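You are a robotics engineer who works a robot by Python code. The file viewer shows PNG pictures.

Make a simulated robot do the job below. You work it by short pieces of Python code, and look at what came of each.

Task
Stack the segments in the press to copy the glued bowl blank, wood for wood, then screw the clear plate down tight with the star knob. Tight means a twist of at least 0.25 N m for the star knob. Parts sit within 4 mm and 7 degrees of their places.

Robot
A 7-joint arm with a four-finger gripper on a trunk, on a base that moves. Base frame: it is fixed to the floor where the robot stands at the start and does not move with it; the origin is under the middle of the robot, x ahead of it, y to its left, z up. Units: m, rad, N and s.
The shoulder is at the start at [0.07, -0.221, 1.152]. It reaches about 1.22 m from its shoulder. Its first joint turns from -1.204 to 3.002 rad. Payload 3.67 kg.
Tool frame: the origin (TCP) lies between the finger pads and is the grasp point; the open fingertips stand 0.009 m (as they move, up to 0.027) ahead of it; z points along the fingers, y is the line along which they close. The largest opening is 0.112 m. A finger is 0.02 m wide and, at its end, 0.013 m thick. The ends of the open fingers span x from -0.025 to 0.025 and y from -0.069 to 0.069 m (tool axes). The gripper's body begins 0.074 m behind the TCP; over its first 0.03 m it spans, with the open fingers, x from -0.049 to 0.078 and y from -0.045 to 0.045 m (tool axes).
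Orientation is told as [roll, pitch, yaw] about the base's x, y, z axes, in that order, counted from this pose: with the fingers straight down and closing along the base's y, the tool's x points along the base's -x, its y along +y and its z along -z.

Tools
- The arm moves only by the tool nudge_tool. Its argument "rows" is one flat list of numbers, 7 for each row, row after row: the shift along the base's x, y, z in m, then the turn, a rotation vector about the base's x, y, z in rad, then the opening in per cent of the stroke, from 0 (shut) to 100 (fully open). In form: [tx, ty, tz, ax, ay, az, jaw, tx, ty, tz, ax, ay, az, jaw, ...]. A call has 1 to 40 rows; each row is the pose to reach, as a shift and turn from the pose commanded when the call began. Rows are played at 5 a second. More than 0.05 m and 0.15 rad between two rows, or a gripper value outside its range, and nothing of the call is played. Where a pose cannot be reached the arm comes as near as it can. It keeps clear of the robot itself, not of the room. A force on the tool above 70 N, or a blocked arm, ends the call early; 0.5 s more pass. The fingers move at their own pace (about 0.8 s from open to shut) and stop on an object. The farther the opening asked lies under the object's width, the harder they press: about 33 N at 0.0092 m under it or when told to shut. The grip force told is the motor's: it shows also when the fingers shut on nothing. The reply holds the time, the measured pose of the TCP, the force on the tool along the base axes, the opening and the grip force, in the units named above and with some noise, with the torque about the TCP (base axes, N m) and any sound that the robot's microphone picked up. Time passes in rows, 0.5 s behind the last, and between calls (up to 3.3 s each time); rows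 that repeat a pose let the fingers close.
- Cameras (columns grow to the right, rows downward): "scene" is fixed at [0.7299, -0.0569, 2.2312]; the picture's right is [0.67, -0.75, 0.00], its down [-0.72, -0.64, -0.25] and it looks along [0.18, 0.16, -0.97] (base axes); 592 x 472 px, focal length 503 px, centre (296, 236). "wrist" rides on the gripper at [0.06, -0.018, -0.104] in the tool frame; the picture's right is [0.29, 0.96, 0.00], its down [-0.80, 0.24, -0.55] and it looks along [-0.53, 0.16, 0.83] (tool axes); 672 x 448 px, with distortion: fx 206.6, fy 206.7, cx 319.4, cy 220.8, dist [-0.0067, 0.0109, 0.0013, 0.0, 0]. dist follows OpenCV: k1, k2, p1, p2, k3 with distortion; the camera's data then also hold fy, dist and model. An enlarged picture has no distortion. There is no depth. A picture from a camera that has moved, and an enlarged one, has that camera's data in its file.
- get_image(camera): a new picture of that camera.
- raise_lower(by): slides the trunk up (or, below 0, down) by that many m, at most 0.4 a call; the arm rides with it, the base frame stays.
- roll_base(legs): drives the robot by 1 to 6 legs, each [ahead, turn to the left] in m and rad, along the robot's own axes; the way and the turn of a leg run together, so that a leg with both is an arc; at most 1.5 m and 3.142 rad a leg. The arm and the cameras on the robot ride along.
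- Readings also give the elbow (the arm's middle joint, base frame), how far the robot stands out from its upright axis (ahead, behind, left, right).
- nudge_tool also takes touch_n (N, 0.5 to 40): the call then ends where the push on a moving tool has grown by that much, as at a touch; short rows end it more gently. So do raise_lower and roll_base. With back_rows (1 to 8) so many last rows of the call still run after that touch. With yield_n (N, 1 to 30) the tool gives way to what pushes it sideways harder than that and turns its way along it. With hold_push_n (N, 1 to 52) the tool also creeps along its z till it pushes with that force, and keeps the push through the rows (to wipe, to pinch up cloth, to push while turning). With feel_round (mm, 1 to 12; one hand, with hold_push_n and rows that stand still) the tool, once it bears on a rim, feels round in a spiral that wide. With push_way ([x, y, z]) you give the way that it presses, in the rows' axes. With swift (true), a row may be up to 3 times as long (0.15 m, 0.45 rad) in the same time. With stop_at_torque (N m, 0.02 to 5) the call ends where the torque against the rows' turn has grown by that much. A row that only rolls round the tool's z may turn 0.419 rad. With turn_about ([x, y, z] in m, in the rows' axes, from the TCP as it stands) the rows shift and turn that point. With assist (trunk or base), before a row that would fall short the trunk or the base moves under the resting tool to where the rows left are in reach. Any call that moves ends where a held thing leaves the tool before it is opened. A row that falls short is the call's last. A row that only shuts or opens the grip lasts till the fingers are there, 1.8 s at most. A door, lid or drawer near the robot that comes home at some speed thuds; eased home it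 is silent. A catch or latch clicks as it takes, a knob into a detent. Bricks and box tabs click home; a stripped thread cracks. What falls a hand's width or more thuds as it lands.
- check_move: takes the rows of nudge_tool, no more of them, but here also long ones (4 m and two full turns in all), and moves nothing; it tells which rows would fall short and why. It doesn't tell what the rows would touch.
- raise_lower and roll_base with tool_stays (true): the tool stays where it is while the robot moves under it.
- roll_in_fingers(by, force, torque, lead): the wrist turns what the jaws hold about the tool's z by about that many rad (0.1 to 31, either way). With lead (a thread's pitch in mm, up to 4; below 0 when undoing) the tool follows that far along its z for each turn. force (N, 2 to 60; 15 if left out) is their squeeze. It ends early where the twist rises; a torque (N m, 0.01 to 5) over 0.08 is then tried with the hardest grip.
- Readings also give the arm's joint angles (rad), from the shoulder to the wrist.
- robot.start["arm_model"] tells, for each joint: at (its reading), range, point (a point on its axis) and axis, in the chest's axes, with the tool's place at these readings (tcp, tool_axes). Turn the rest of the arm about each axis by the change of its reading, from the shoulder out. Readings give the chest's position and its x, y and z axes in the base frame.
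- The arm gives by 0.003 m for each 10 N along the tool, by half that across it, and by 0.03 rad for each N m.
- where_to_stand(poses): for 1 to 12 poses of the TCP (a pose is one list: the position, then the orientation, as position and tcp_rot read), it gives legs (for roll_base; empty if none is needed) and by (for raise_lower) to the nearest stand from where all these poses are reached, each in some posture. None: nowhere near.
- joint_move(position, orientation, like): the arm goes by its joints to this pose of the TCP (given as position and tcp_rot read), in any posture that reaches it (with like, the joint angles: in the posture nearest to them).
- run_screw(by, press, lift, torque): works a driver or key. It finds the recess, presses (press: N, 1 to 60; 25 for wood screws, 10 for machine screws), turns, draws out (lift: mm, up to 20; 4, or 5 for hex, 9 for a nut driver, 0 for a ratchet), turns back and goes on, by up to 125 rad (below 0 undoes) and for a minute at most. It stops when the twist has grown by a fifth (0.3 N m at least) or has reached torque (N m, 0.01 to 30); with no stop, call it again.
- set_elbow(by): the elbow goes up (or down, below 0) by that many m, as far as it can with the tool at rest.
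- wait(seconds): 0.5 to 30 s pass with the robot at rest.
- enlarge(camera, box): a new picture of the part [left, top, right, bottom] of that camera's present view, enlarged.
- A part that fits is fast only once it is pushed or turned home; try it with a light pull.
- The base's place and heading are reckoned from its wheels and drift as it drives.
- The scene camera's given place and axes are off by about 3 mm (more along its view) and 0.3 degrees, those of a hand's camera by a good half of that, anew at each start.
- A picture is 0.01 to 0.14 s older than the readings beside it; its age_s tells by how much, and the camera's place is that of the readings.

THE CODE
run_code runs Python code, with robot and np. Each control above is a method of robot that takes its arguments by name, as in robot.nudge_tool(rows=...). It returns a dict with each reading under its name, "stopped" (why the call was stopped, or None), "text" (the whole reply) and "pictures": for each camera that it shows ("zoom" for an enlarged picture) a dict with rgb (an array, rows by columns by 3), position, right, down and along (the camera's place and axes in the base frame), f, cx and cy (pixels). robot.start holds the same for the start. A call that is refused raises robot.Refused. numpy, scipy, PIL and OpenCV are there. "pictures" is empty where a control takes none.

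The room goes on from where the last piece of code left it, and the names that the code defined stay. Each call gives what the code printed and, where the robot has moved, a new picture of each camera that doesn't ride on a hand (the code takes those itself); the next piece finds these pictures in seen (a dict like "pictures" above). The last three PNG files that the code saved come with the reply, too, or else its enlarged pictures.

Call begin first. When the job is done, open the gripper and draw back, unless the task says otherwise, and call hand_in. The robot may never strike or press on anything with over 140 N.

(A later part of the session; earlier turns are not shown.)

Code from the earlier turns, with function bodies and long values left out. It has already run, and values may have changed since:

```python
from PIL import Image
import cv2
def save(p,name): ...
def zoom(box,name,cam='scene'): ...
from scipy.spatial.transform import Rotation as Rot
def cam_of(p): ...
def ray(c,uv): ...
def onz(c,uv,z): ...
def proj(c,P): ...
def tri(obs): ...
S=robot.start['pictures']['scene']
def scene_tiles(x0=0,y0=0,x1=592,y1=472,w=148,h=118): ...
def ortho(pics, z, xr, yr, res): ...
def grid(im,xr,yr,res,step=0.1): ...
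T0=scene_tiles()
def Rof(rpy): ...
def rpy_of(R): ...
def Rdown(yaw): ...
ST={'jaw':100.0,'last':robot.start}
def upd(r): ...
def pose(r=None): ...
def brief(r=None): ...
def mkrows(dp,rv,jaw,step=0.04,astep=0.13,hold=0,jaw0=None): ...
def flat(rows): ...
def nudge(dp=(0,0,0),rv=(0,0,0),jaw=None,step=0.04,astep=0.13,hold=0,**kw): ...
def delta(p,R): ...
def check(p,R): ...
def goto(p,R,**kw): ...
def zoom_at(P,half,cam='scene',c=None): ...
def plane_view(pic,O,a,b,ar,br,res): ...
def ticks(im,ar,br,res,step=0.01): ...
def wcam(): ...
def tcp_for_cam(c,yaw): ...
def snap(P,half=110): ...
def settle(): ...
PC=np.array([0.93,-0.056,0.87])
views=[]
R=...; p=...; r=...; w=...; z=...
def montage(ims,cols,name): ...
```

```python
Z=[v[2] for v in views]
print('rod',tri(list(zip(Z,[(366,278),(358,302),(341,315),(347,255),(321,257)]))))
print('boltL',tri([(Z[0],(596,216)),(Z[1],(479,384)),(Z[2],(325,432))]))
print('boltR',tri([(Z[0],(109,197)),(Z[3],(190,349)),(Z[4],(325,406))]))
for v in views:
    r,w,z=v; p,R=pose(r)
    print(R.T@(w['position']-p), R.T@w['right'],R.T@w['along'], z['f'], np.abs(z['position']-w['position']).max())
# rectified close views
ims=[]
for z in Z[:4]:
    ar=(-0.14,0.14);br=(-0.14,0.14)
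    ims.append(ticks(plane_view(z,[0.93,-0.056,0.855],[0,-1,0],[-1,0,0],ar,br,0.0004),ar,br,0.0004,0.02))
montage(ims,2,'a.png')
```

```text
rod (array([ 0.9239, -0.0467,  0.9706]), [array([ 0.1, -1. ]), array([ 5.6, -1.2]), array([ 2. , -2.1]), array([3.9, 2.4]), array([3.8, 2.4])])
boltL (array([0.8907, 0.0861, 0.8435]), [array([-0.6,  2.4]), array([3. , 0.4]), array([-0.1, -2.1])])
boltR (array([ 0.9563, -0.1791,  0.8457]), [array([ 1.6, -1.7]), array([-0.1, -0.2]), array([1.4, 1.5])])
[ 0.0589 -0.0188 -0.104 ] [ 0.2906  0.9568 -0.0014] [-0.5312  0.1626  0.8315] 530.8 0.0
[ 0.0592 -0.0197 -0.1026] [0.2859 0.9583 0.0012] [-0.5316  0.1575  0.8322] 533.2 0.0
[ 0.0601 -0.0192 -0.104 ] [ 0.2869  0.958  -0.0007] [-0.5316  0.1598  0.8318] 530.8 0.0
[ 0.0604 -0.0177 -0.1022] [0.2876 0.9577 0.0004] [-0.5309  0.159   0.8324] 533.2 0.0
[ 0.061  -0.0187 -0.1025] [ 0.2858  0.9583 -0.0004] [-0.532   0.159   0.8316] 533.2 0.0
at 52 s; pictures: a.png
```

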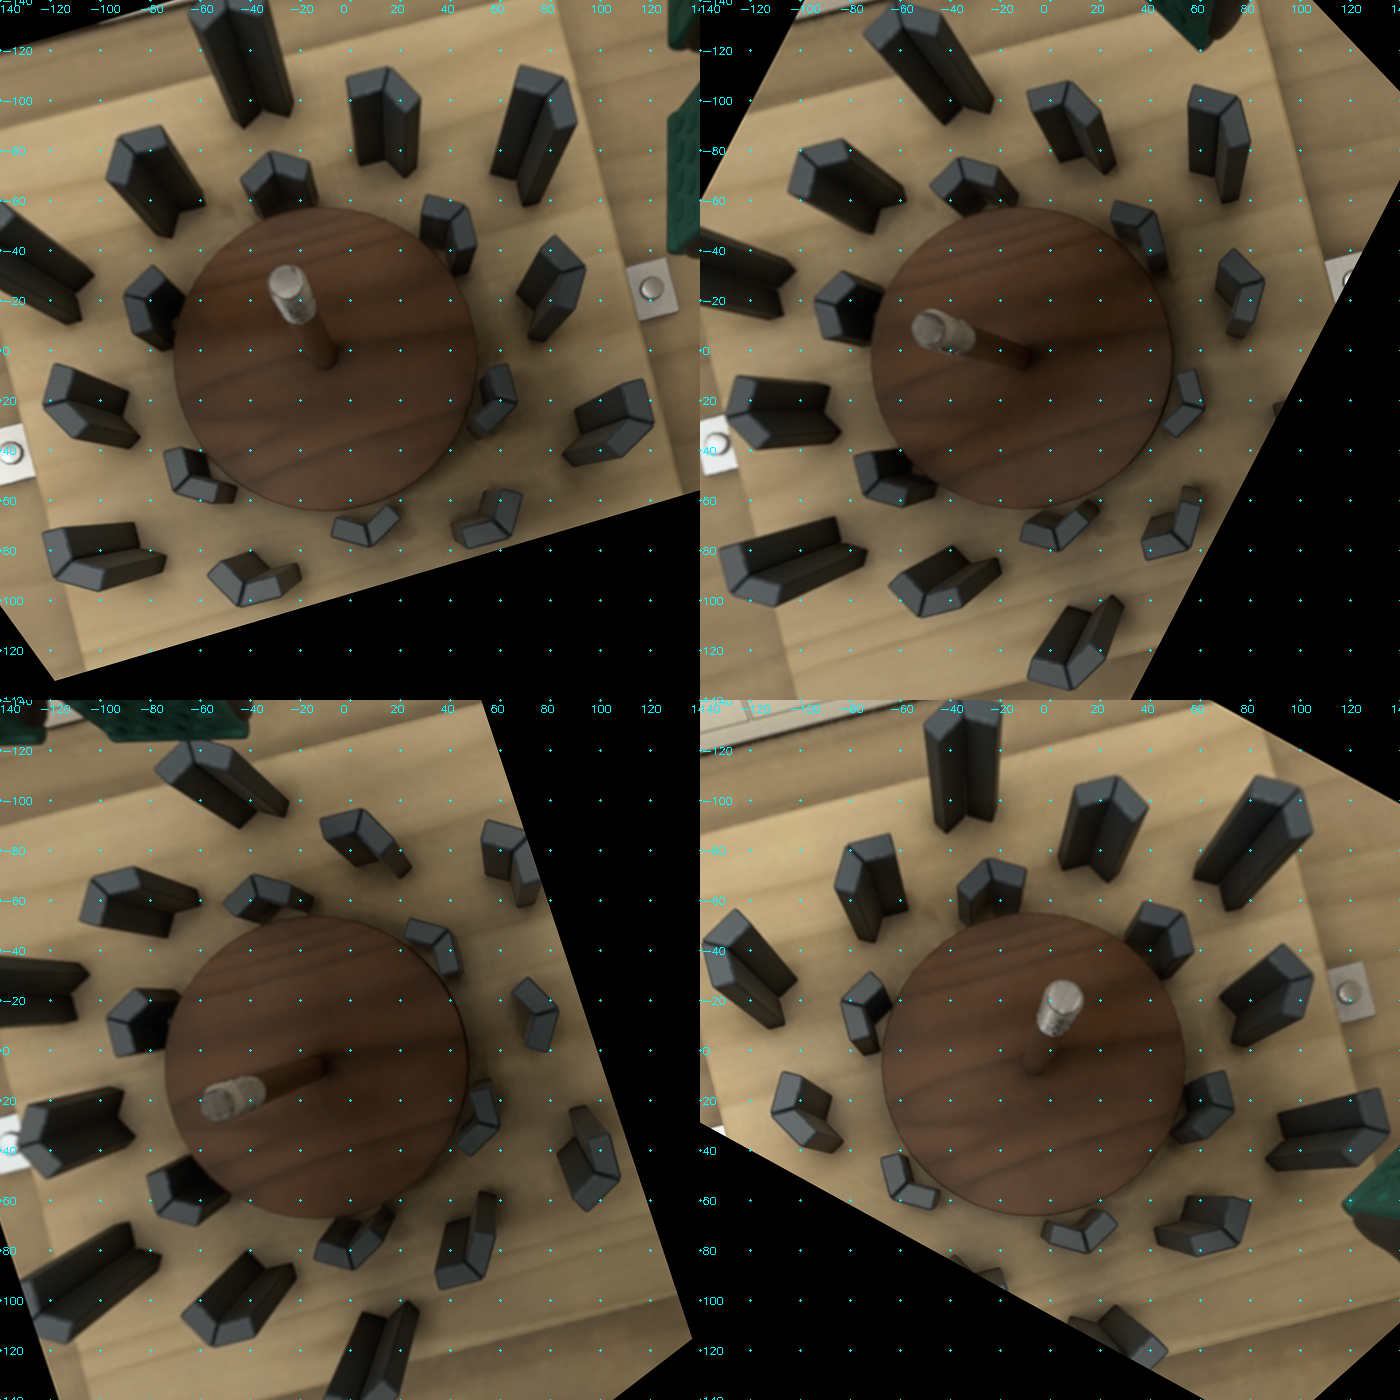

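```python
for i in range(5):
    r=settle(); g=robot.get_image(camera='wrist'); w=g['pictures']['wrist']
    print(r['t'],r['position'],r['tcp_rot'],w['position'],w['along'],w['right'])
print(g.keys(), g['text'])
for v in views: print(v[1]['position'],v[2]['position'])
```

```text
52.6 [0.9309, -0.0556, 1.0583] [0.003, -0.004, -1.601] [0.9137 0.0063 1.1605] [ 0.1456 -0.54   -0.829 ] [0.9664 0.2571 0.0022]
53.1 [0.9309, -0.0556, 1.0583] [0.003, -0.004, -1.599] [0.9137 0.0063 1.1605] [ 0.1456 -0.5399 -0.829 ] [0.9663 0.2571 0.0022]
53.6 [0.9309, -0.0556, 1.0583] [0.003, -0.004, -1.599] [0.9137 0.0063 1.1605] [ 0.1456 -0.54   -0.829 ] [0.9663 0.2571 0.0022]
54.1 [0.9308, -0.0556, 1.0583] [0.003, -0.004, -1.599] [0.9137 0.0063 1.1605] [ 0.1456 -0.5399 -0.829 ] [0.9663 0.2571 0.0021]
54.6 [0.9309, -0.0556, 1.0583] [0.003, -0.004, -1.601] [0.9137 0.0063 1.1605] [ 0.1456 -0.5399 -0.829 ] [0.9663 0.2571 0.0022]
dict_keys(['stopped', 'text', 'taken', 'pictures']) taken
[ 0.8695 -0.0743  1.1639] [ 0.8695 -0.0743  1.1639]
[ 0.9044 -0.1125  1.1627] [ 0.9044 -0.1125  1.1627]
[ 0.9501 -0.1155  1.1639] [ 0.9501 -0.1155  1.1639]
[ 0.8755 -0.0256  1.1647] [ 0.8755 -0.0256  1.1647]
[0.9138 0.0064 1.1605] [0.9138 0.0064 1.1605]
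at 55 s; pictures: scene
```

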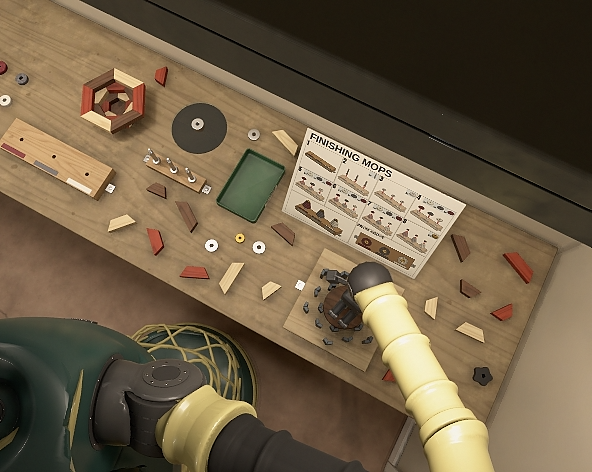

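```python
PC=np.array([0.924,-0.047,0.87])
def go_view(p,R,P,half=130,jaw=None):
    c=check(p,R)['text']
    if 'every row' not in c: print('NO',c); return None
    goto(p,R,jaw=jaw); r=settle(); brief()
    w,z=snap(P,half); views.append((r,w,z)); return z
goto([0.97,-0.25,1.06],Rdown(0.2),jaw=0)
z=go_view([0.99,-0.22,0.96],Rdown(0.2),PC,100); save(z,'a.png')
w=views[-1][1]
z=zoom_at(PC+[0.0,0.06,0.01],56,'wrist',w); save(z,'b.png')
z=zoom_at(PC+[0.0,-0.06,0.01],56,'wrist',w); save(z,'c.png')
```

```text
t 60.4 p [0.9854, -0.2133, 0.9614] rot [-0.001, 0.0, 0.196] F [0.2, -0.8, -0.4] T [-0.03, 0.01, 0.01] w 0.0001 g 27.5 q [0.72, 2.1, 1.67, 2.12, -1.54, -0.8, 0.48] stop None
at 60 s; pictures: scene, a.png, b.png, c.png
```

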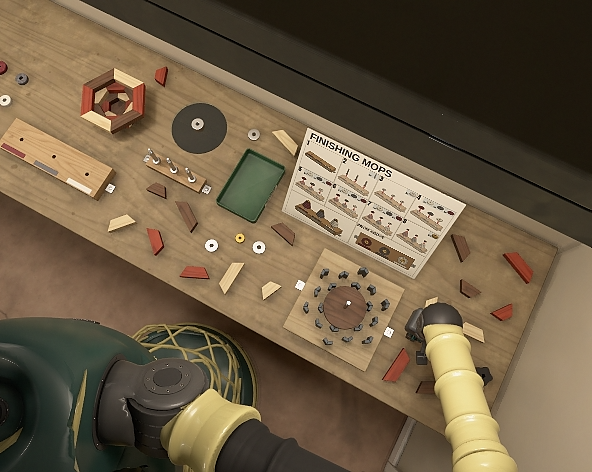

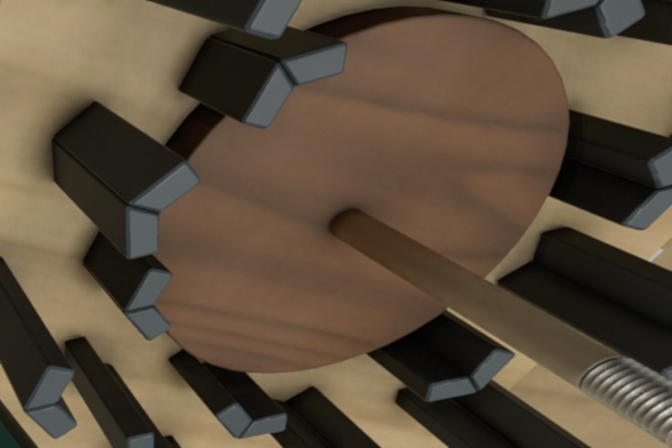

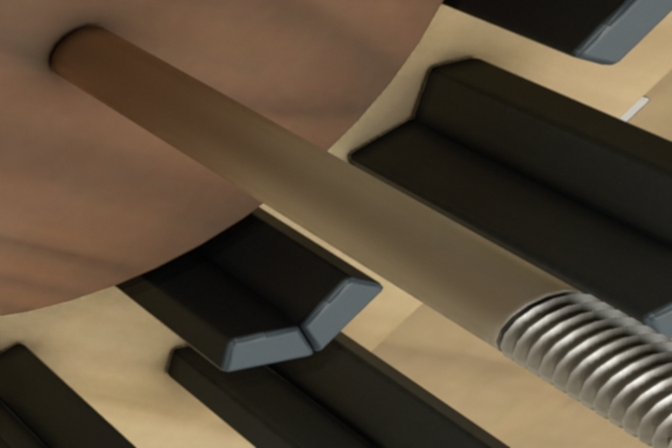

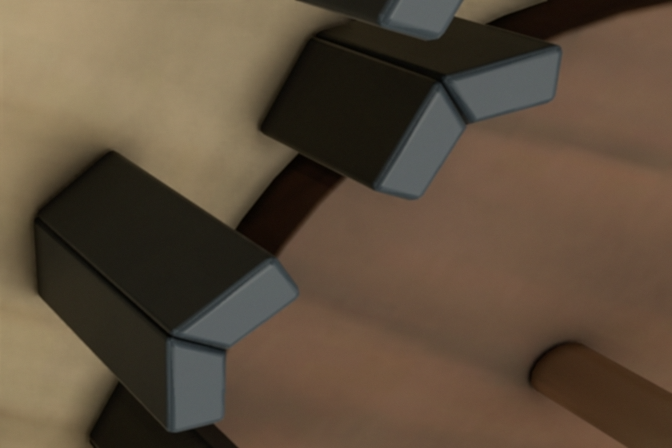

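```python
def goto(p,R,hold=2,**kw):
    dp,rv=delta(p,R); return nudge(dp,rv,hold=hold,**kw)
goto([0.97,-0.2,1.03],Rdown(0.2),jaw=100)
for yaw,off in [(0.2,(0.04,0.01)),(1.3,(0.01,0.03)),(2.4,(-0.02,0.02)),(3.3,(0,0))]:
    go_view(np.array([PC[0]+off[0],PC[1]+off[1],1.01]),Rdown(yaw),PC,160)
def ex(a): return np.array([np.cos(a),np.sin(a),0.])
def post_poly(c,phi,a,t,l,z):
    # vertex direction phi, inner apothem a, thickness t, leg length l (inner face)
    C=np.array([c[0],c[1],z]); vi=C+ex(phi)*a/np.cos(np.pi/6); vo=C+ex(phi)*(a+t)/np.cos(np.pi/6)
    n1=ex(phi+np.pi/6); t1=ex(phi+np.pi/6+np.pi/2); n2=ex(phi-np.pi/6); t2=ex(phi-np.pi/6-np.pi/2)
    return np.array([vi,vi+t1*l,vi+t1*l+n1*t,vo,vi+t2*l+n2*t,vi+t2*l])
M=dict(cx=0.924,cy=-0.047,phi=np.radians(14),zd=0.86,rd=0.06,a=[0.0545,0.071,0.088],h=[0.875,0.895,0.915],t=0.006,l=0.013)
def draw_press(pic,M,sc=2):
    im=cv2.resize(np.asarray(pic['rgb']).astype(np.uint8),None,fx=sc,fy=sc,interpolation=cv2.INTER_CUBIC)
    def pl(P,col,closed=True):
        uv=(proj(pic,P)+0.5)*sc-0.5
        cv2.polylines(im,[np.round(uv*16).astype(np.int32)],closed,col,1,cv2.LINE_AA,4)
    th=np.linspace(0,2*np.pi,90)
    pl(np.c_[M['cx']+M['rd']*np.cos(th),M['cy']+M['rd']*np.sin(th),np.full(90,M['zd'])],(0,255,0))
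    for k in range(3):
        for j in range(6):
            pl(post_poly((M['cx'],M['cy']),M['phi']+j*np.pi/3+(np.pi/6 if k==1 else 0),M['a'][k],M['t'],M['l'],M['h'][k]),(0,255,255))
    return im
Image.fromarray(draw_press(views[6][2],M)).save('a.png')
Image.fromarray(draw_press(views[5][2],M)).save('b.png')
```

```text
t 65.2 p [0.9671, -0.0421, 1.0069] rot [0.0, 0.0, 0.196] F [-1.2, 0.5, 0.1] T [0.01, 0.02, 0.01] w 0.1121 g 0.1 q [0.7, 1.97, 1.94, 2.33, -1.66, -1.03, 0.9] stop None
t 68.0 p [0.9334, -0.0161, 1.0119] rot [0.001, 0.0, 1.301] F [0.1, 0.0, 0.3] T [-0.02, 0.03, 0.0] w 0.1121 g 0.1 q [0.66, 1.97, 1.98, 2.41, -1.7, -1.03, -0.11] stop None
t 70.9 p [0.9029, -0.0289, 1.0096] rot [0.0, -0.001, 2.401] F [0.4, 0.6, 0.4] T [0.0, 0.0, 0.01] w 0.1121 g 0.0 q [0.59, 2.03, 1.97, 2.46, -1.74, -0.95, -1.18] stop None
t 73.3 p [0.924, -0.0457, 1.0102] rot [-0.002, 0.002, -2.984] F [0.3, -0.3, -0.3] T [0.01, -0.02, -0.01] w 0.1121 g 0.0 q [0.55, 2.05, 1.99, 2.41, -1.69, -0.91, -2.15] stop None
at 73 s; pictures: scene, a.png, b.png
```

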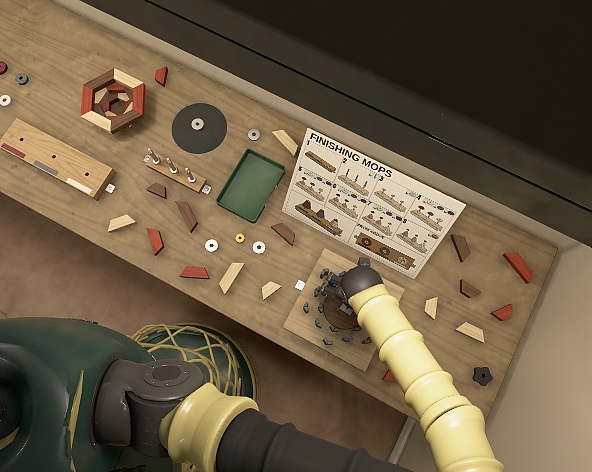

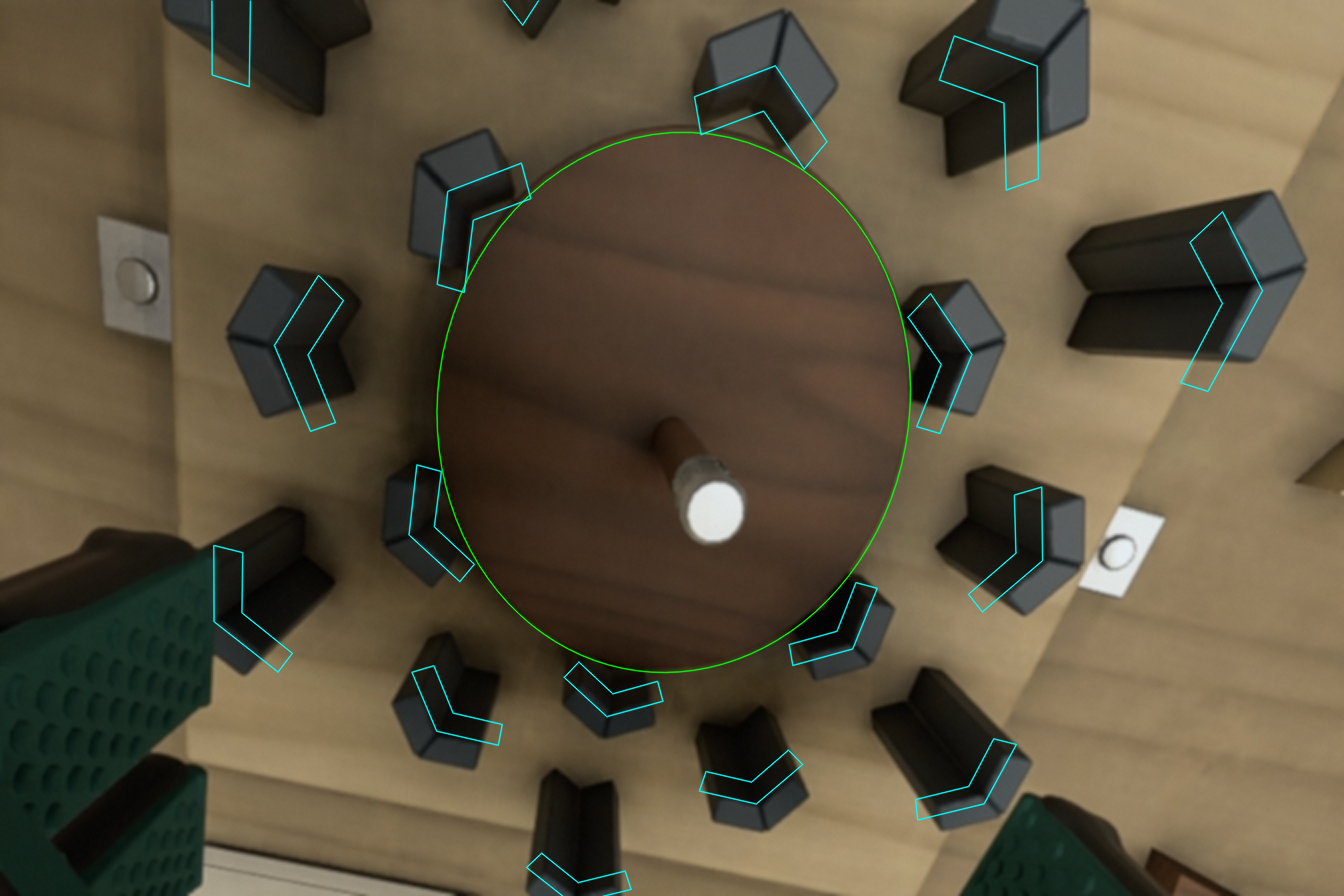

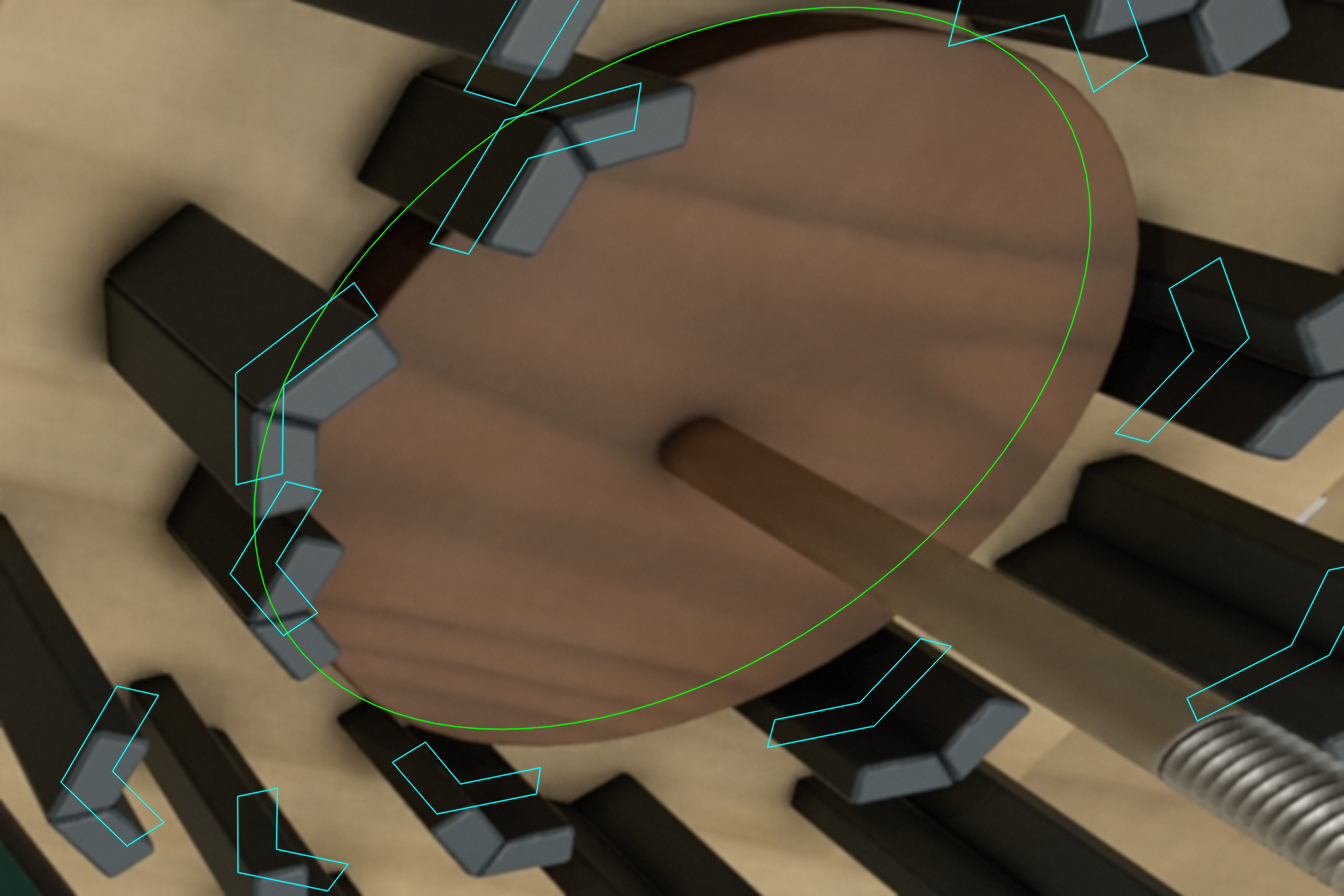

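```python
from scipy.optimize import least_squares
from scipy import ndimage as ndi
def corr(c,x):
    # x: shift (right,down,along) and rotvec in camera axes
    A=np.c_[c['right'],c['down'],c['along']]
    d=dict(c); d['position']=np.array(c['position'])+A@np.array(x[:3])
    B=A@Rot.from_rotvec(x[3:6]).as_matrix()
    d['right'],d['down'],d['along']=B[:,0],B[:,1],B[:,2]
    return d
def blobs(pic):
    im=cv2.GaussianBlur(np.asarray(pic['rgb']).astype(np.float32),(0,0),0.7)
    r,g,b=im[...,0],im[...,1],im[...,2]
    m=(b-r>2)&(g-r<22)&(g>38)&(g<150)&(b>g-3)
    m=cv2.morphologyEx(m.astype(np.uint8),cv2.MORPH_OPEN,np.ones((3,3)))
    m=cv2.morphologyEx(m,cv2.MORPH_CLOSE,np.ones((7,7)))
    n,lab,st,cen=cv2.connectedComponentsWithStats(m)
    H,W=m.shape
    out=[cen[i] for i in range(1,n) if st[i,4]>120 and st[i,0]>2 and st[i,1]>2 and st[i,0]+st[i,2]<W-2 and st[i,1]+st[i,3]<H-2]
    return np.array(out),m
BL=[blobs(v[2]) for v in views]
def posts_c(x):
    P=[]
    for k in range(3):
        for j in range(6):
            a=x[2]+j*np.pi/3+(np.pi/6 if k==1 else 0)
            P.append([x[0]+x[3+k]*np.cos(a),x[1]+x[3+k]*np.sin(a),x[6+k]])
    return np.array(P)
x=np.array([0.924,-0.047,np.radians(14),0.067,0.086,0.106,0.888,0.905,0.922]+[0]*6)
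for it,thr in enumerate([25,15,8,5,4]):
    P=posts_c(x); prs=[]
    for i,v in enumerate(views):
        uv=proj(corr(v[2],x[9:]),P)
        for b in BL[i][0]:
            d=np.linalg.norm(uv-b,axis=1); j=d.argmin()
            if d[j]<thr: prs.append((i,j,b))
    def res(x):
        P=posts_c(x); U=[proj(corr(v[2],x[9:]),P) for v in views]
        return np.r_[np.concatenate([U[i][j]-b for i,j,b in prs]),x[9:12]/0.002,x[12:]/0.003]
    s=least_squares(res,x,loss='soft_l1',x_scale=0.001); x=s.x
    print(len(prs),x,np.degrees(x[2]),np.sqrt(np.mean(s.fun**2)))
for i in range(len(views)):
    e=np.array([s.fun[2*n:2*n+2] for n,p_ in enumerate(prs) if p_[0]==i]); print(i,len(e),e.mean(0) if len(e) else None,e.std(0) if len(e) else None)
xb=x.copy()
```

```text
134 [ 0.9229 -0.0461  0.2518  0.0655  0.0852  0.1049  0.8888  0.9085  0.9208  0.0009  0.0009  0.0005  0.0028  0.0031 -0.0004] 14.425498940314377 2.8982056336930073
130 [ 0.9229 -0.0461  0.2519  0.0656  0.0852  0.1049  0.8888  0.9085  0.9209  0.0009  0.0011  0.0005  0.0033  0.0032 -0.0006] 14.430486492575286 1.8780249066267571
128 [ 0.9229 -0.0461  0.2519  0.0656  0.0852  0.1049  0.8888  0.9086  0.9209  0.001   0.0012  0.0006  0.0039  0.0029 -0.0009] 14.432852935394234 1.5688294780717815
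121 [ 0.9229 -0.046   0.2514  0.0655  0.0852  0.105   0.889   0.9085  0.9209  0.0007  0.001   0.0004  0.0028  0.0036 -0.0004] 14.40427910842458 1.3014492007793295
116 [ 0.9229 -0.046   0.2511  0.0656  0.0852  0.105   0.889   0.9085  0.9209  0.0008  0.0009  0.0003  0.0026  0.0032 -0.0004] 14.387400902830876 1.150206758919613
0 13 [-0.4544 -0.818 ] [0.401  0.5156]
1 9 [3.1091 0.3096] [0.4818 0.6999]
2 15 [-0.3027  0.4665] [0.3789 0.7644]
3 14 [ 0.982  -0.3242] [0.5527 0.4311]
4 14 [-0.1419  0.8531] [0.5292 0.4879]
5 6 [-0.1969  0.0399] [0.9494 1.2305]
6 5 [1.0781 2.8247] [0.6767 0.8463]
7 12 [-0.3183 -1.0488] [0.4701 0.6302]
8 13 [-0.8649 -1.1497] [0.7734 0.7236]
9 15 [0.0417 0.822 ] [0.4765 0.4419]
at 73 s; pictures: none, as the robot has not moved
```

```python
def Acam(c): return np.c_[c['right'],c['down'],c['along']]
Ts=[];Rs=[]
for r,w,z in views:
    p,R=pose(r); Ts.append(R.T@(w['position']-p)); Rs.append(R.T@Acam(w))
Tm=np.mean(Ts,0); Rm=Rot.from_matrix(Rs).mean().as_matrix()
print(Tm,np.std(Ts,0),Rm)
def from_tcp(r,c):
    p,R=pose(r); d=dict(c); d['position']=p+R@Tm; B=R@Rm
    d['right'],d['down'],d['along']=B[:,0],B[:,1],B[:,2]; return d
for i,(r,w,z) in enumerate(views):
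    d=from_tcp(r,w); print(i,(w['position']-d['position'])*1000,Rot.from_matrix(Acam(w)@Acam(d).T).as_rotvec()*1000)
CC=[from_tcp(v[0],v[2]) for v in views]
def res(x):
    P=posts_c(x); U=[proj(corr(c,x[9:]),P) for c in CC]
    return np.r_[np.concatenate([U[i][j]-b for i,j,b in prs]),x[9:12]/0.002,x[12:]/0.003]
s=least_squares(res,xb,loss='soft_l1',x_scale=0.001); print(s.x,np.sqrt(np.mean(s.fun**2)))
for i in range(len(views)):
    e=np.array([s.fun[2*n:2*n+2] for n,p_ in enumerate(prs) if p_[0]==i]); print(i,len(e),e.mean(0),e.std(0))
```

```text
[ 0.0603 -0.0187 -0.1036] [0.0008 0.0007 0.0009] [[ 0.2878 -0.7968 -0.5313]
 [ 0.9577  0.2396  0.1594]
 [ 0.0003 -0.5547  0.832 ]]
0 [ 1.4773 -0.1136  0.4399] [ 1.9173 -0.4676  2.9549]
1 [ 1.5188  0.1886 -1.0295] [-0.6997 -0.6427 -2.0178]
2 [0.4994 0.2823 0.4153] [ 0.1177  1.1042 -0.9687]
3 [ 0.6999  0.744  -1.386 ] [ 0.1921  0.626  -0.1847]
4 [ 0.0925  0.6957 -1.1081] [-0.5238 -0.8828 -2.1094]
5 [ 0.5615 -1.0832  1.3744] [-1.3831  1.472   1.139 ]
6 [-1.0587 -0.5816  0.7931] [-0.5451  1.3745 -0.8782]
7 [-0.9641 -0.021   0.1119] [ 0.3715 -0.018   0.1537]
8 [-0.1484 -0.4354  0.8535] [1.9142 0.7968 1.0113]
9 [ 1.0155 -0.5263 -0.4646] [0.4558 0.5128 0.903 ]
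[ 0.9226 -0.0463  0.2482  0.0653  0.0849  0.1047  0.8899  0.9099  0.9219  0.0028  0.0005 -0.0001 -0.0004 -0.0037 -0.    ] 1.1799311130379244
0 13 [-0.8941  2.1041] [0.5223 0.4686]
1 9 [-0.0995  0.0993] [0.3302 0.5237]
2 15 [-0.7138  0.7219] [0.4175 0.8136]
3 14 [ 1.6304 -1.2562] [0.8754 0.6766]
4 14 [-0.715  -0.3171] [0.4044 0.4549]
5 6 [-0.0333 -0.3413] [1.8714 0.7725]
6 5 [ 0.4993 -0.0916] [0.5449 0.5739]
7 12 [ 1.3519 -1.4453] [0.6819 0.6527]
8 13 [-0.6012  0.1435] [0.5925 0.598 ]
9 15 [1.1447 0.3055] [0.5175 0.5756]
at 73 s; pictures: none, as the robot has not moved
```

```python
def avgcam(r,c):
    d=from_tcp(r,c); e=dict(c)
    e['position']=(np.array(c['position'])+d['position'])/2
    B=Rot.from_matrix([Acam(c),Acam(d)]).mean().as_matrix()
    e['right'],e['down'],e['along']=B[:,0],B[:,1],B[:,2]; return e
CA=[avgcam(v[0],v[2]) for v in views]
def res(x):
    P=posts_c(x); U=[proj(corr(c,x[9:]),P) for c in CA]
    return np.r_[np.concatenate([U[i][j]-b for i,j,b in prs]),x[9:12]/0.002,x[12:]/0.003]
s=least_squares(res,xb,loss='soft_l1',x_scale=0.001); print(s.x,np.sqrt(np.mean(s.fun**2))); xa=s.x.copy()
def smooth(pic,sg=0.8): return cv2.GaussianBlur(np.asarray(pic['rgb']).astype(np.float32),(0,0),sg)
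def edge_search(im,uv,nrm,rng,minG=4,score=None):
    ts=np.arange(-rng-1,rng+1.01,0.5)
    X=(uv[:,None,0]+nrm[:,None,0]*ts).astype(np.float32);Y=(uv[:,None,1]+nrm[:,None,1]*ts).astype(np.float32)
    V=cv2.remap(im,X,Y,cv2.INTER_LINEAR,borderMode=cv2.BORDER_REPLICATE)
    if V.ndim==2: V=V[...,None]
    D=V[:,2:]-V[:,:-2]
    G=np.linalg.norm(D,axis=2) if score is None else score(D)
    t=ts[1:-1]
    k=G[:,1:-1].argmax(1)+1; i=np.arange(len(uv))
    a,b,c=G[i,k-1],G[i,k],G[i,k+1]
    den=a-2*b+c; off=np.where(den<-1e-6,0.5*(a-c)/np.minimum(den,-1e-6),0)
    H,W=im.shape[:2]
    ok=(b>minG)&(b>=a)&(b>=c)&(uv[:,0]>4)&(uv[:,0]<W-5)&(uv[:,1]>4)&(uv[:,1]<H-5)
    return t[k]+np.clip(off,-1,1)*0.5,ok,b
def samples(poly,n=4,closed=True,m=0.18):
    P=[];T=[]
    N=len(poly)
    for i in range(N if closed else N-1):
        a,b=poly[i],poly[(i+1)%N]
        for s_ in np.linspace(m,1-m,n): P.append(a+(b-a)*s_);T.append((b-a)/np.linalg.norm(b-a))
    return np.array(P),np.array(T)
def press_pts(y):
    P=[];T=[]
    for k in range(3):
        for j in range(6):
            p_,t_=samples(post_poly(y[:2],y[2]+j*np.pi/3+(np.pi/6 if k==1 else 0),y[3+k],y[9],y[10],y[6+k]),3,m=0.3);P.append(p_);T.append(t_)
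    th=np.linspace(0,2*np.pi,60,endpoint=False)
    P.append(np.c_[y[0]+y[11]*np.cos(th),y[1]+y[11]*np.sin(th),np.full(60,y[12])]);T.append(np.c_[-np.sin(th),np.cos(th),0*th])
    return np.vstack(P),np.vstack(T)
def normals(c,P,T):
    uv=proj(c,P); d=proj(c,P+T*1e-4)-uv; d/=np.linalg.norm(d,axis=1,keepdims=True)
    return uv,np.c_[d[:,1],-d[:,0]]
y=np.r_[xa[:3],0.0565,0.0735,0.0905,xa[6:9],0.007,0.009,0.0585,0.868,np.zeros(6*len(views))]
IM=[smooth(v[2]) for v in views]
CB=[corr(c,xa[9:]) for c in CA]
for rng in [6,4,3,2.5]:
    P,T=press_pts(y); data=[]
    for i,c in enumerate(CB):
        uv,n=normals(corr(c,y[13+6*i:19+6*i]),P,T)
        t,ok,g=edge_search(IM[i],uv,n,rng*c['f']/530,8)
        data.append((ok,(uv+n*t[:,None])[ok],n[ok]))
    def res(y):
        P,T=press_pts(y); out=[]
        for i,c in enumerate(CB):
            ok,q,n=data[i]; out.append(((proj(corr(c,y[13+6*i:19+6*i]),P[ok])-q)*n).sum(1))
        e=y[13:].reshape(-1,6)
        return np.r_[np.concatenate(out),(e/np.array([.0007]*3+[.001]*3)).ravel()*0.7]
    s=least_squares(res,y,loss='cauchy',f_scale=0.7,x_scale=0.001,max_nfev=12); y=s.x
    print(np.round(y[:13],4),np.median(np.abs(s.fun)))
M=dict(cx=y[0],cy=y[1],phi=y[2],a=y[3:6],h=y[6:9],t=y[9],l=y[10],rd=y[11],zd=y[12])
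print(np.round(y[13:].reshape(-1,6)*1000,1))
for i,nm in[(6,'a.png'),(5,'b.png')]:
    Image.fromarray(draw_press(corr(CB[i],y[13+6*i:19+6*i]),M)).save(nm)
```

```text
[ 0.9227 -0.0462  0.2496  0.0654  0.0851  0.1048  0.8893  0.9091  0.9214  0.0017  0.0007  0.0002  0.001   0.0002  0.    ] 0.91831830699713
[ 0.9227 -0.046   0.2506  0.0562  0.0731  0.0901  0.8896  0.9097  0.9219  0.0073  0.0106  0.0579  0.8697] 0.25359121956374275
[ 0.9226 -0.0459  0.2508  0.0544  0.0709  0.0873  0.8983  0.9175  0.9295  0.0071  0.0107  0.056   0.8795] 0.3151050438650993
[ 0.9229 -0.046   0.251   0.0543  0.0708  0.0872  0.8989  0.9181  0.93    0.0071  0.0107  0.056   0.8801] 0.3184455465761901
[ 0.923  -0.0461  0.2509  0.0543  0.0708  0.0871  0.899   0.9181  0.9301  0.0071  0.0107  0.0559  0.8801] 0.31660072397481975
[[ -0.5  -0.5   0.3  -8.6   2.1  -0.1]
 [  0.5  -0.1  -0.3  -8.6   1.4   0.6]
 [ -0.7  -0.3   0.3  -9.    1.    0.4]
 [  0.6  -1.7   0.5  -8.9   0.8   0.6]
 [ -0.2  -0.9  -0.4  -8.3   0.2  -0.2]
 [  4.3   2.8  -1.8  -6.    3.7   2. ]
 [  0.2   0.   -2.7 -10.7   2.7   1.6]
 [  0.1  -1.3  -2.3 -10.8   0.7   0.6]
 [ -0.3  -1.3  -2.  -11.1  -0.2   0.9]
 [  0.2   0.5  -0.8  -8.    0.6  -1.1]]
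at 73 s; pictures: a.png, b.png
```

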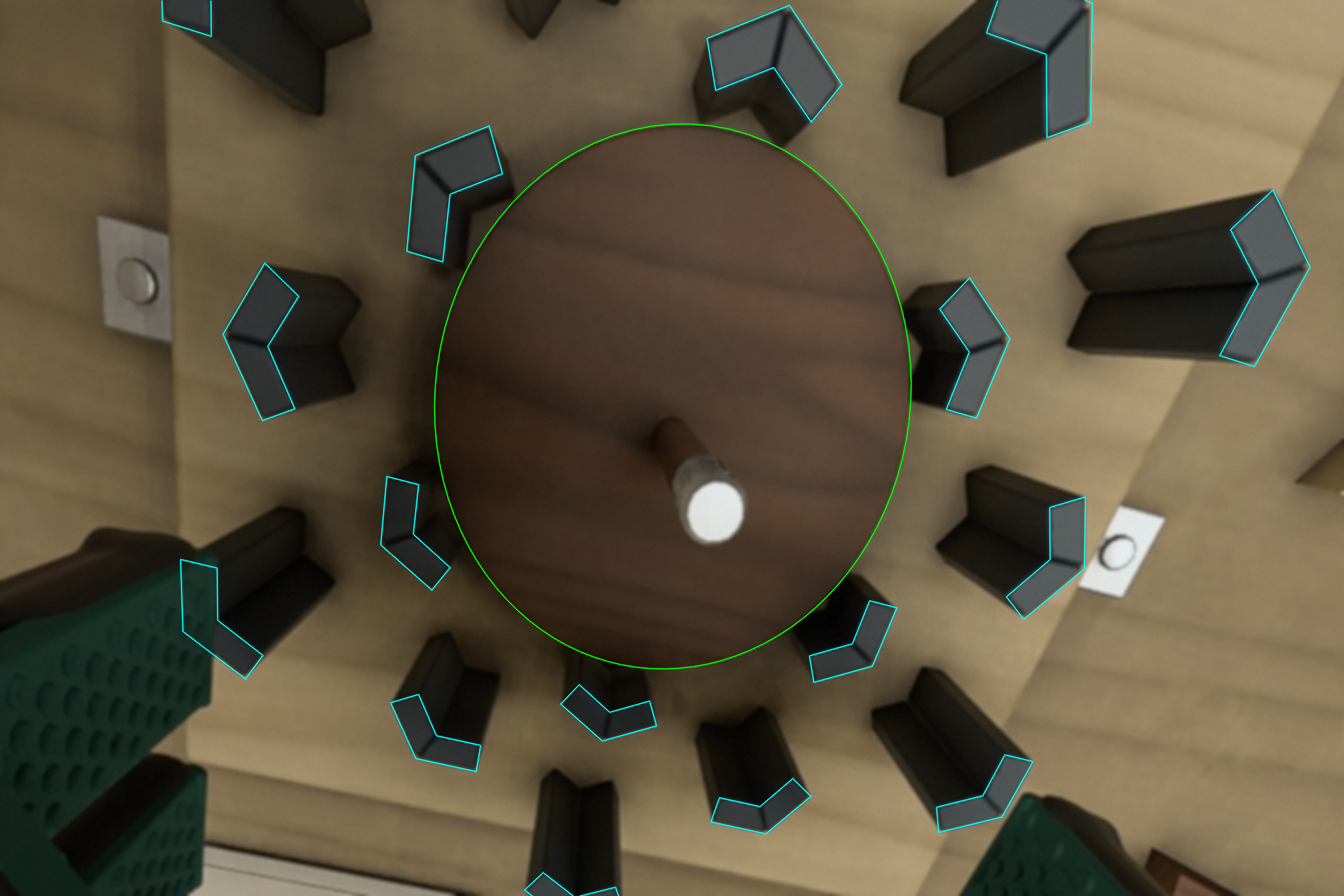

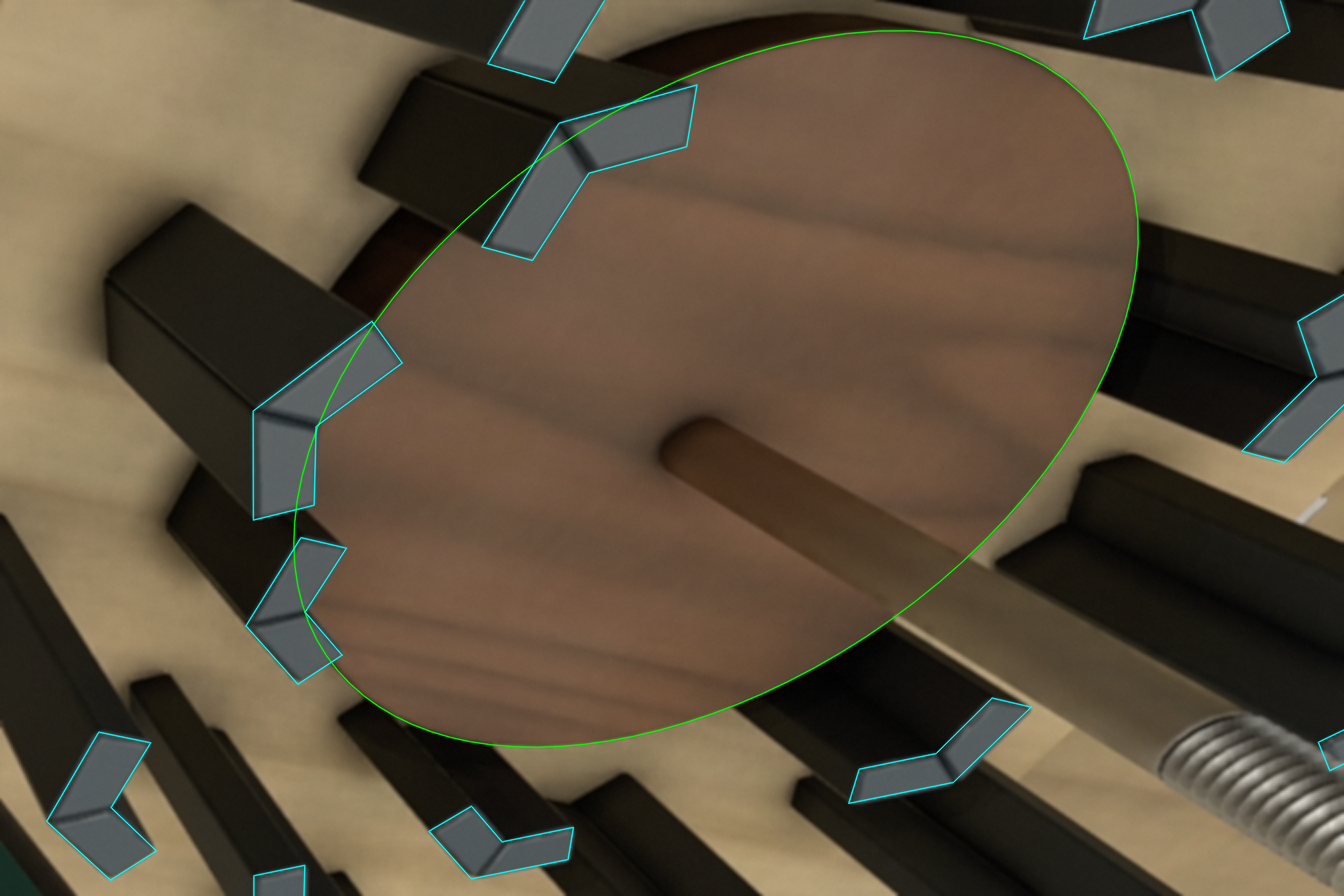

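```python
def irls(fun,prior,x,sc=0.7,it=3):
    x=np.array(x,float)
    for _ in range(it):
        r=fun(x); w=1/np.sqrt(1+(r/sc)**2)
        f=lambda x_: np.r_[fun(x_)*w,prior(x_)]
        f0=f(x); J=np.empty((len(f0),len(x)))
        for j in range(len(x)):
            d=x.copy(); d[j]+=1e-6; J[:,j]=(f(d)-f0)/1e-6
        x=x-np.linalg.lstsq(J,f0,rcond=None)[0]
    return x,fun(x)
y=np.r_[xa[:3],0.0562,0.0731,0.0901,xa[6:9],0.0073,0.0106,0.058,0.8697,np.zeros(6*len(views)),np.zeros(6)]
NV=len(views)
for rng in [5,3,2.5]:
    P,T=press_pts(y); data=[]
    for i,c in enumerate(CB):
        uv,n=normals(corr(c,y[13+6*i:19+6*i]+y[-6:]),P,T)
        t,ok,g=edge_search(IM[i],uv,n,rng*c['f']/530,8)
        data.append((ok,(uv+n*t[:,None])[ok],n[ok]))
    def fun(y):
        P,T=press_pts(y); out=[]
        for i,c in enumerate(CB):
            ok,q,n=data[i]; out.append(((proj(corr(c,y[13+6*i:19+6*i]+y[-6:]),P[ok])-q)*n).sum(1))
        return np.concatenate(out)
    pri=lambda y: np.r_[(y[13:-6].reshape(-1,6)/np.array([.0006]*3+[.001]*3)).ravel()*2,y[-6:]/np.array([.0015]*3+[.003]*3)*2]
    y,rr=irls(fun,pri,y,it=2); print(np.round(y[:13],4),y[-6:],np.median(np.abs(rr)))
print(np.round(y[13:-6].reshape(-1,6)*1000,1))
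YP=y[:13].copy(); MOUNT=xa[9:]+y[-6:]
M=dict(cx=y[0],cy=y[1],phi=y[2],a=y[3:6],h=y[6:9],t=y[9],l=y[10],rd=y[11],zd=y[12])
# press in the scene camera
zs=robot.enlarge(camera='scene',box=[295,265,395,345])['pictures']['zoom']
def best_tile(P,T):
    b=None
    for t in T:
        uv=proj(t,P); m=min(uv[:,0].min(),591-uv[:,0].max(),uv[:,1].min(),471-uv[:,1].max())
        if b is None or m>b[0]: b=(m,t)
    return b
print(MOUNT)
```

```text
[ 0.9227 -0.0462  0.2488  0.0561  0.0731  0.0901  0.8901  0.9101  0.9223  0.0073  0.0109  0.0579  0.8704] [-0.0006 -0.0011 -0.0008 -0.004   0.0018  0.0024] 0.37331483414352995
[ 0.9228 -0.0462  0.2492  0.0561  0.0731  0.09    0.8902  0.9102  0.9226  0.0073  0.011   0.0579  0.8706] [-0.0006 -0.0015 -0.001  -0.0056  0.0018  0.0022] 0.326794226325848
[ 0.9228 -0.0462  0.2495  0.0561  0.0731  0.09    0.8904  0.9103  0.9227  0.0073  0.0111  0.0578  0.8708] [-0.0006 -0.0016 -0.0011 -0.0061  0.0019  0.002 ] 0.31409287068581043
[[-0.4 -0.   0.2 -0.1 -0.2 -0.3]
 [ 0.5  0.2 -0.5 -0.1  0.4  0.2]
 [-0.3  0.1  0.1 -0.2 -0.2 -0. ]
 [ 0.3 -0.7  0.5  0.3  0.2  0.2]
 [-0.3 -0.1 -0.2  0.  -0.2 -0.2]
 [-0.2  0.1 -0.1  0.1 -0.1  0.1]
 [ 0.3  0.7 -0.4 -0.5  0.2  0.3]
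 [ 0.1 -0.4 -0.3  0.1  0.1  0.1]
 [-0.3 -0.3  0.  -0.  -0.3  0.1]
 [ 0.2  0.2  0.5 -0.2  0.3 -0.3]]
[ 0.0012 -0.0009 -0.0008 -0.0051  0.002   0.002 ]
at 73 s; pictures: 130_zoom.png
```

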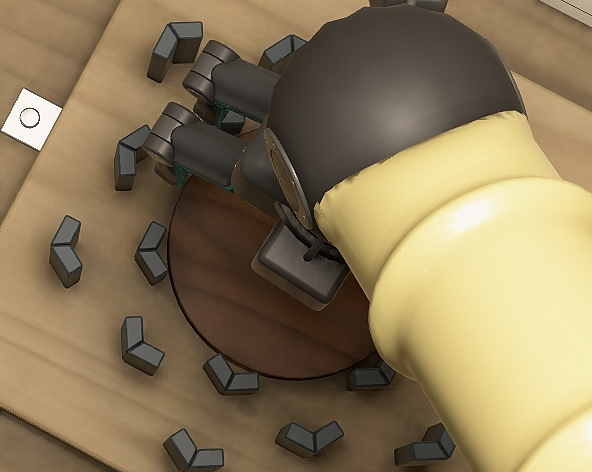

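```python
for t in T0: t['sm']=smooth(t,0.7)
def gather(pics,P,T,rng,minG=8,score=None):
    data=[]
    for c in pics:
        uv,n=normals(c,P,T)
        if 'sm' not in c: c['sm']=smooth(c)
        t,ok,g=edge_search(c['sm'],uv,n,rng,minG,score)
        if ok.sum(): data.append((c,ok,(uv+n*t[:,None])[ok],n[ok]))
    return data
def resid(data,P): return np.concatenate([((proj(c,P[ok])-q)*n).sum(1) for c,ok,q,n in data])
def yp(x):
    y=YP.copy(); y[:3]=x[:3]; y[6:9]+=x[3]; y[12]+=x[3]; return y
x=np.array([0.929,-0.056,np.radians(13.5),-0.005])
for rng in [8,5,3,2,2]:
    P,T=press_pts(yp(x)); data=gather(T0,P,T,rng)
    x,rr=irls(lambda x:resid(data,press_pts(yp(x))[0]),lambda x:np.array([x[3]/0.02]),x); print(x,len(rr),np.median(np.abs(rr)))
XS=x.copy()
def scene_cam(c):
    # scene camera moved into the robot's present frame
    Rz=Rot.from_rotvec([0,0,YP[2]-XS[2]]).as_matrix(); d=dict(c)
    d['position']=Rz@(np.array(c['position'])-np.array([XS[0],XS[1],XS[3]]))+np.array([YP[0],YP[1],0])
    for k in('right','down','along'): d[k]=Rz@np.array(c[k])
    return d
T1=[scene_cam(t) for t in T0]; S1=scene_cam(S)
xr=(0.6,1.45);yr=(-0.6,1.0)
im=ortho(T1,0.86,xr,yr,0.0008); Image.fromarray(grid(im,xr,yr,0.0008,0.05)).save('map.png')
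```

```text
[ 0.9281 -0.0559  0.2361  0.001 ] 383 0.4052733091080436
[ 0.928  -0.056   0.2362  0.0014] 383 0.4197636474504826
[ 0.928  -0.056   0.2362  0.0018] 381 0.4058768550044135
[ 0.928  -0.056   0.2362  0.0015] 382 0.4031389223737524
[ 0.928  -0.056   0.2362  0.0017] 380 0.4020139417921652
at 73 s; pictures: map.png
```

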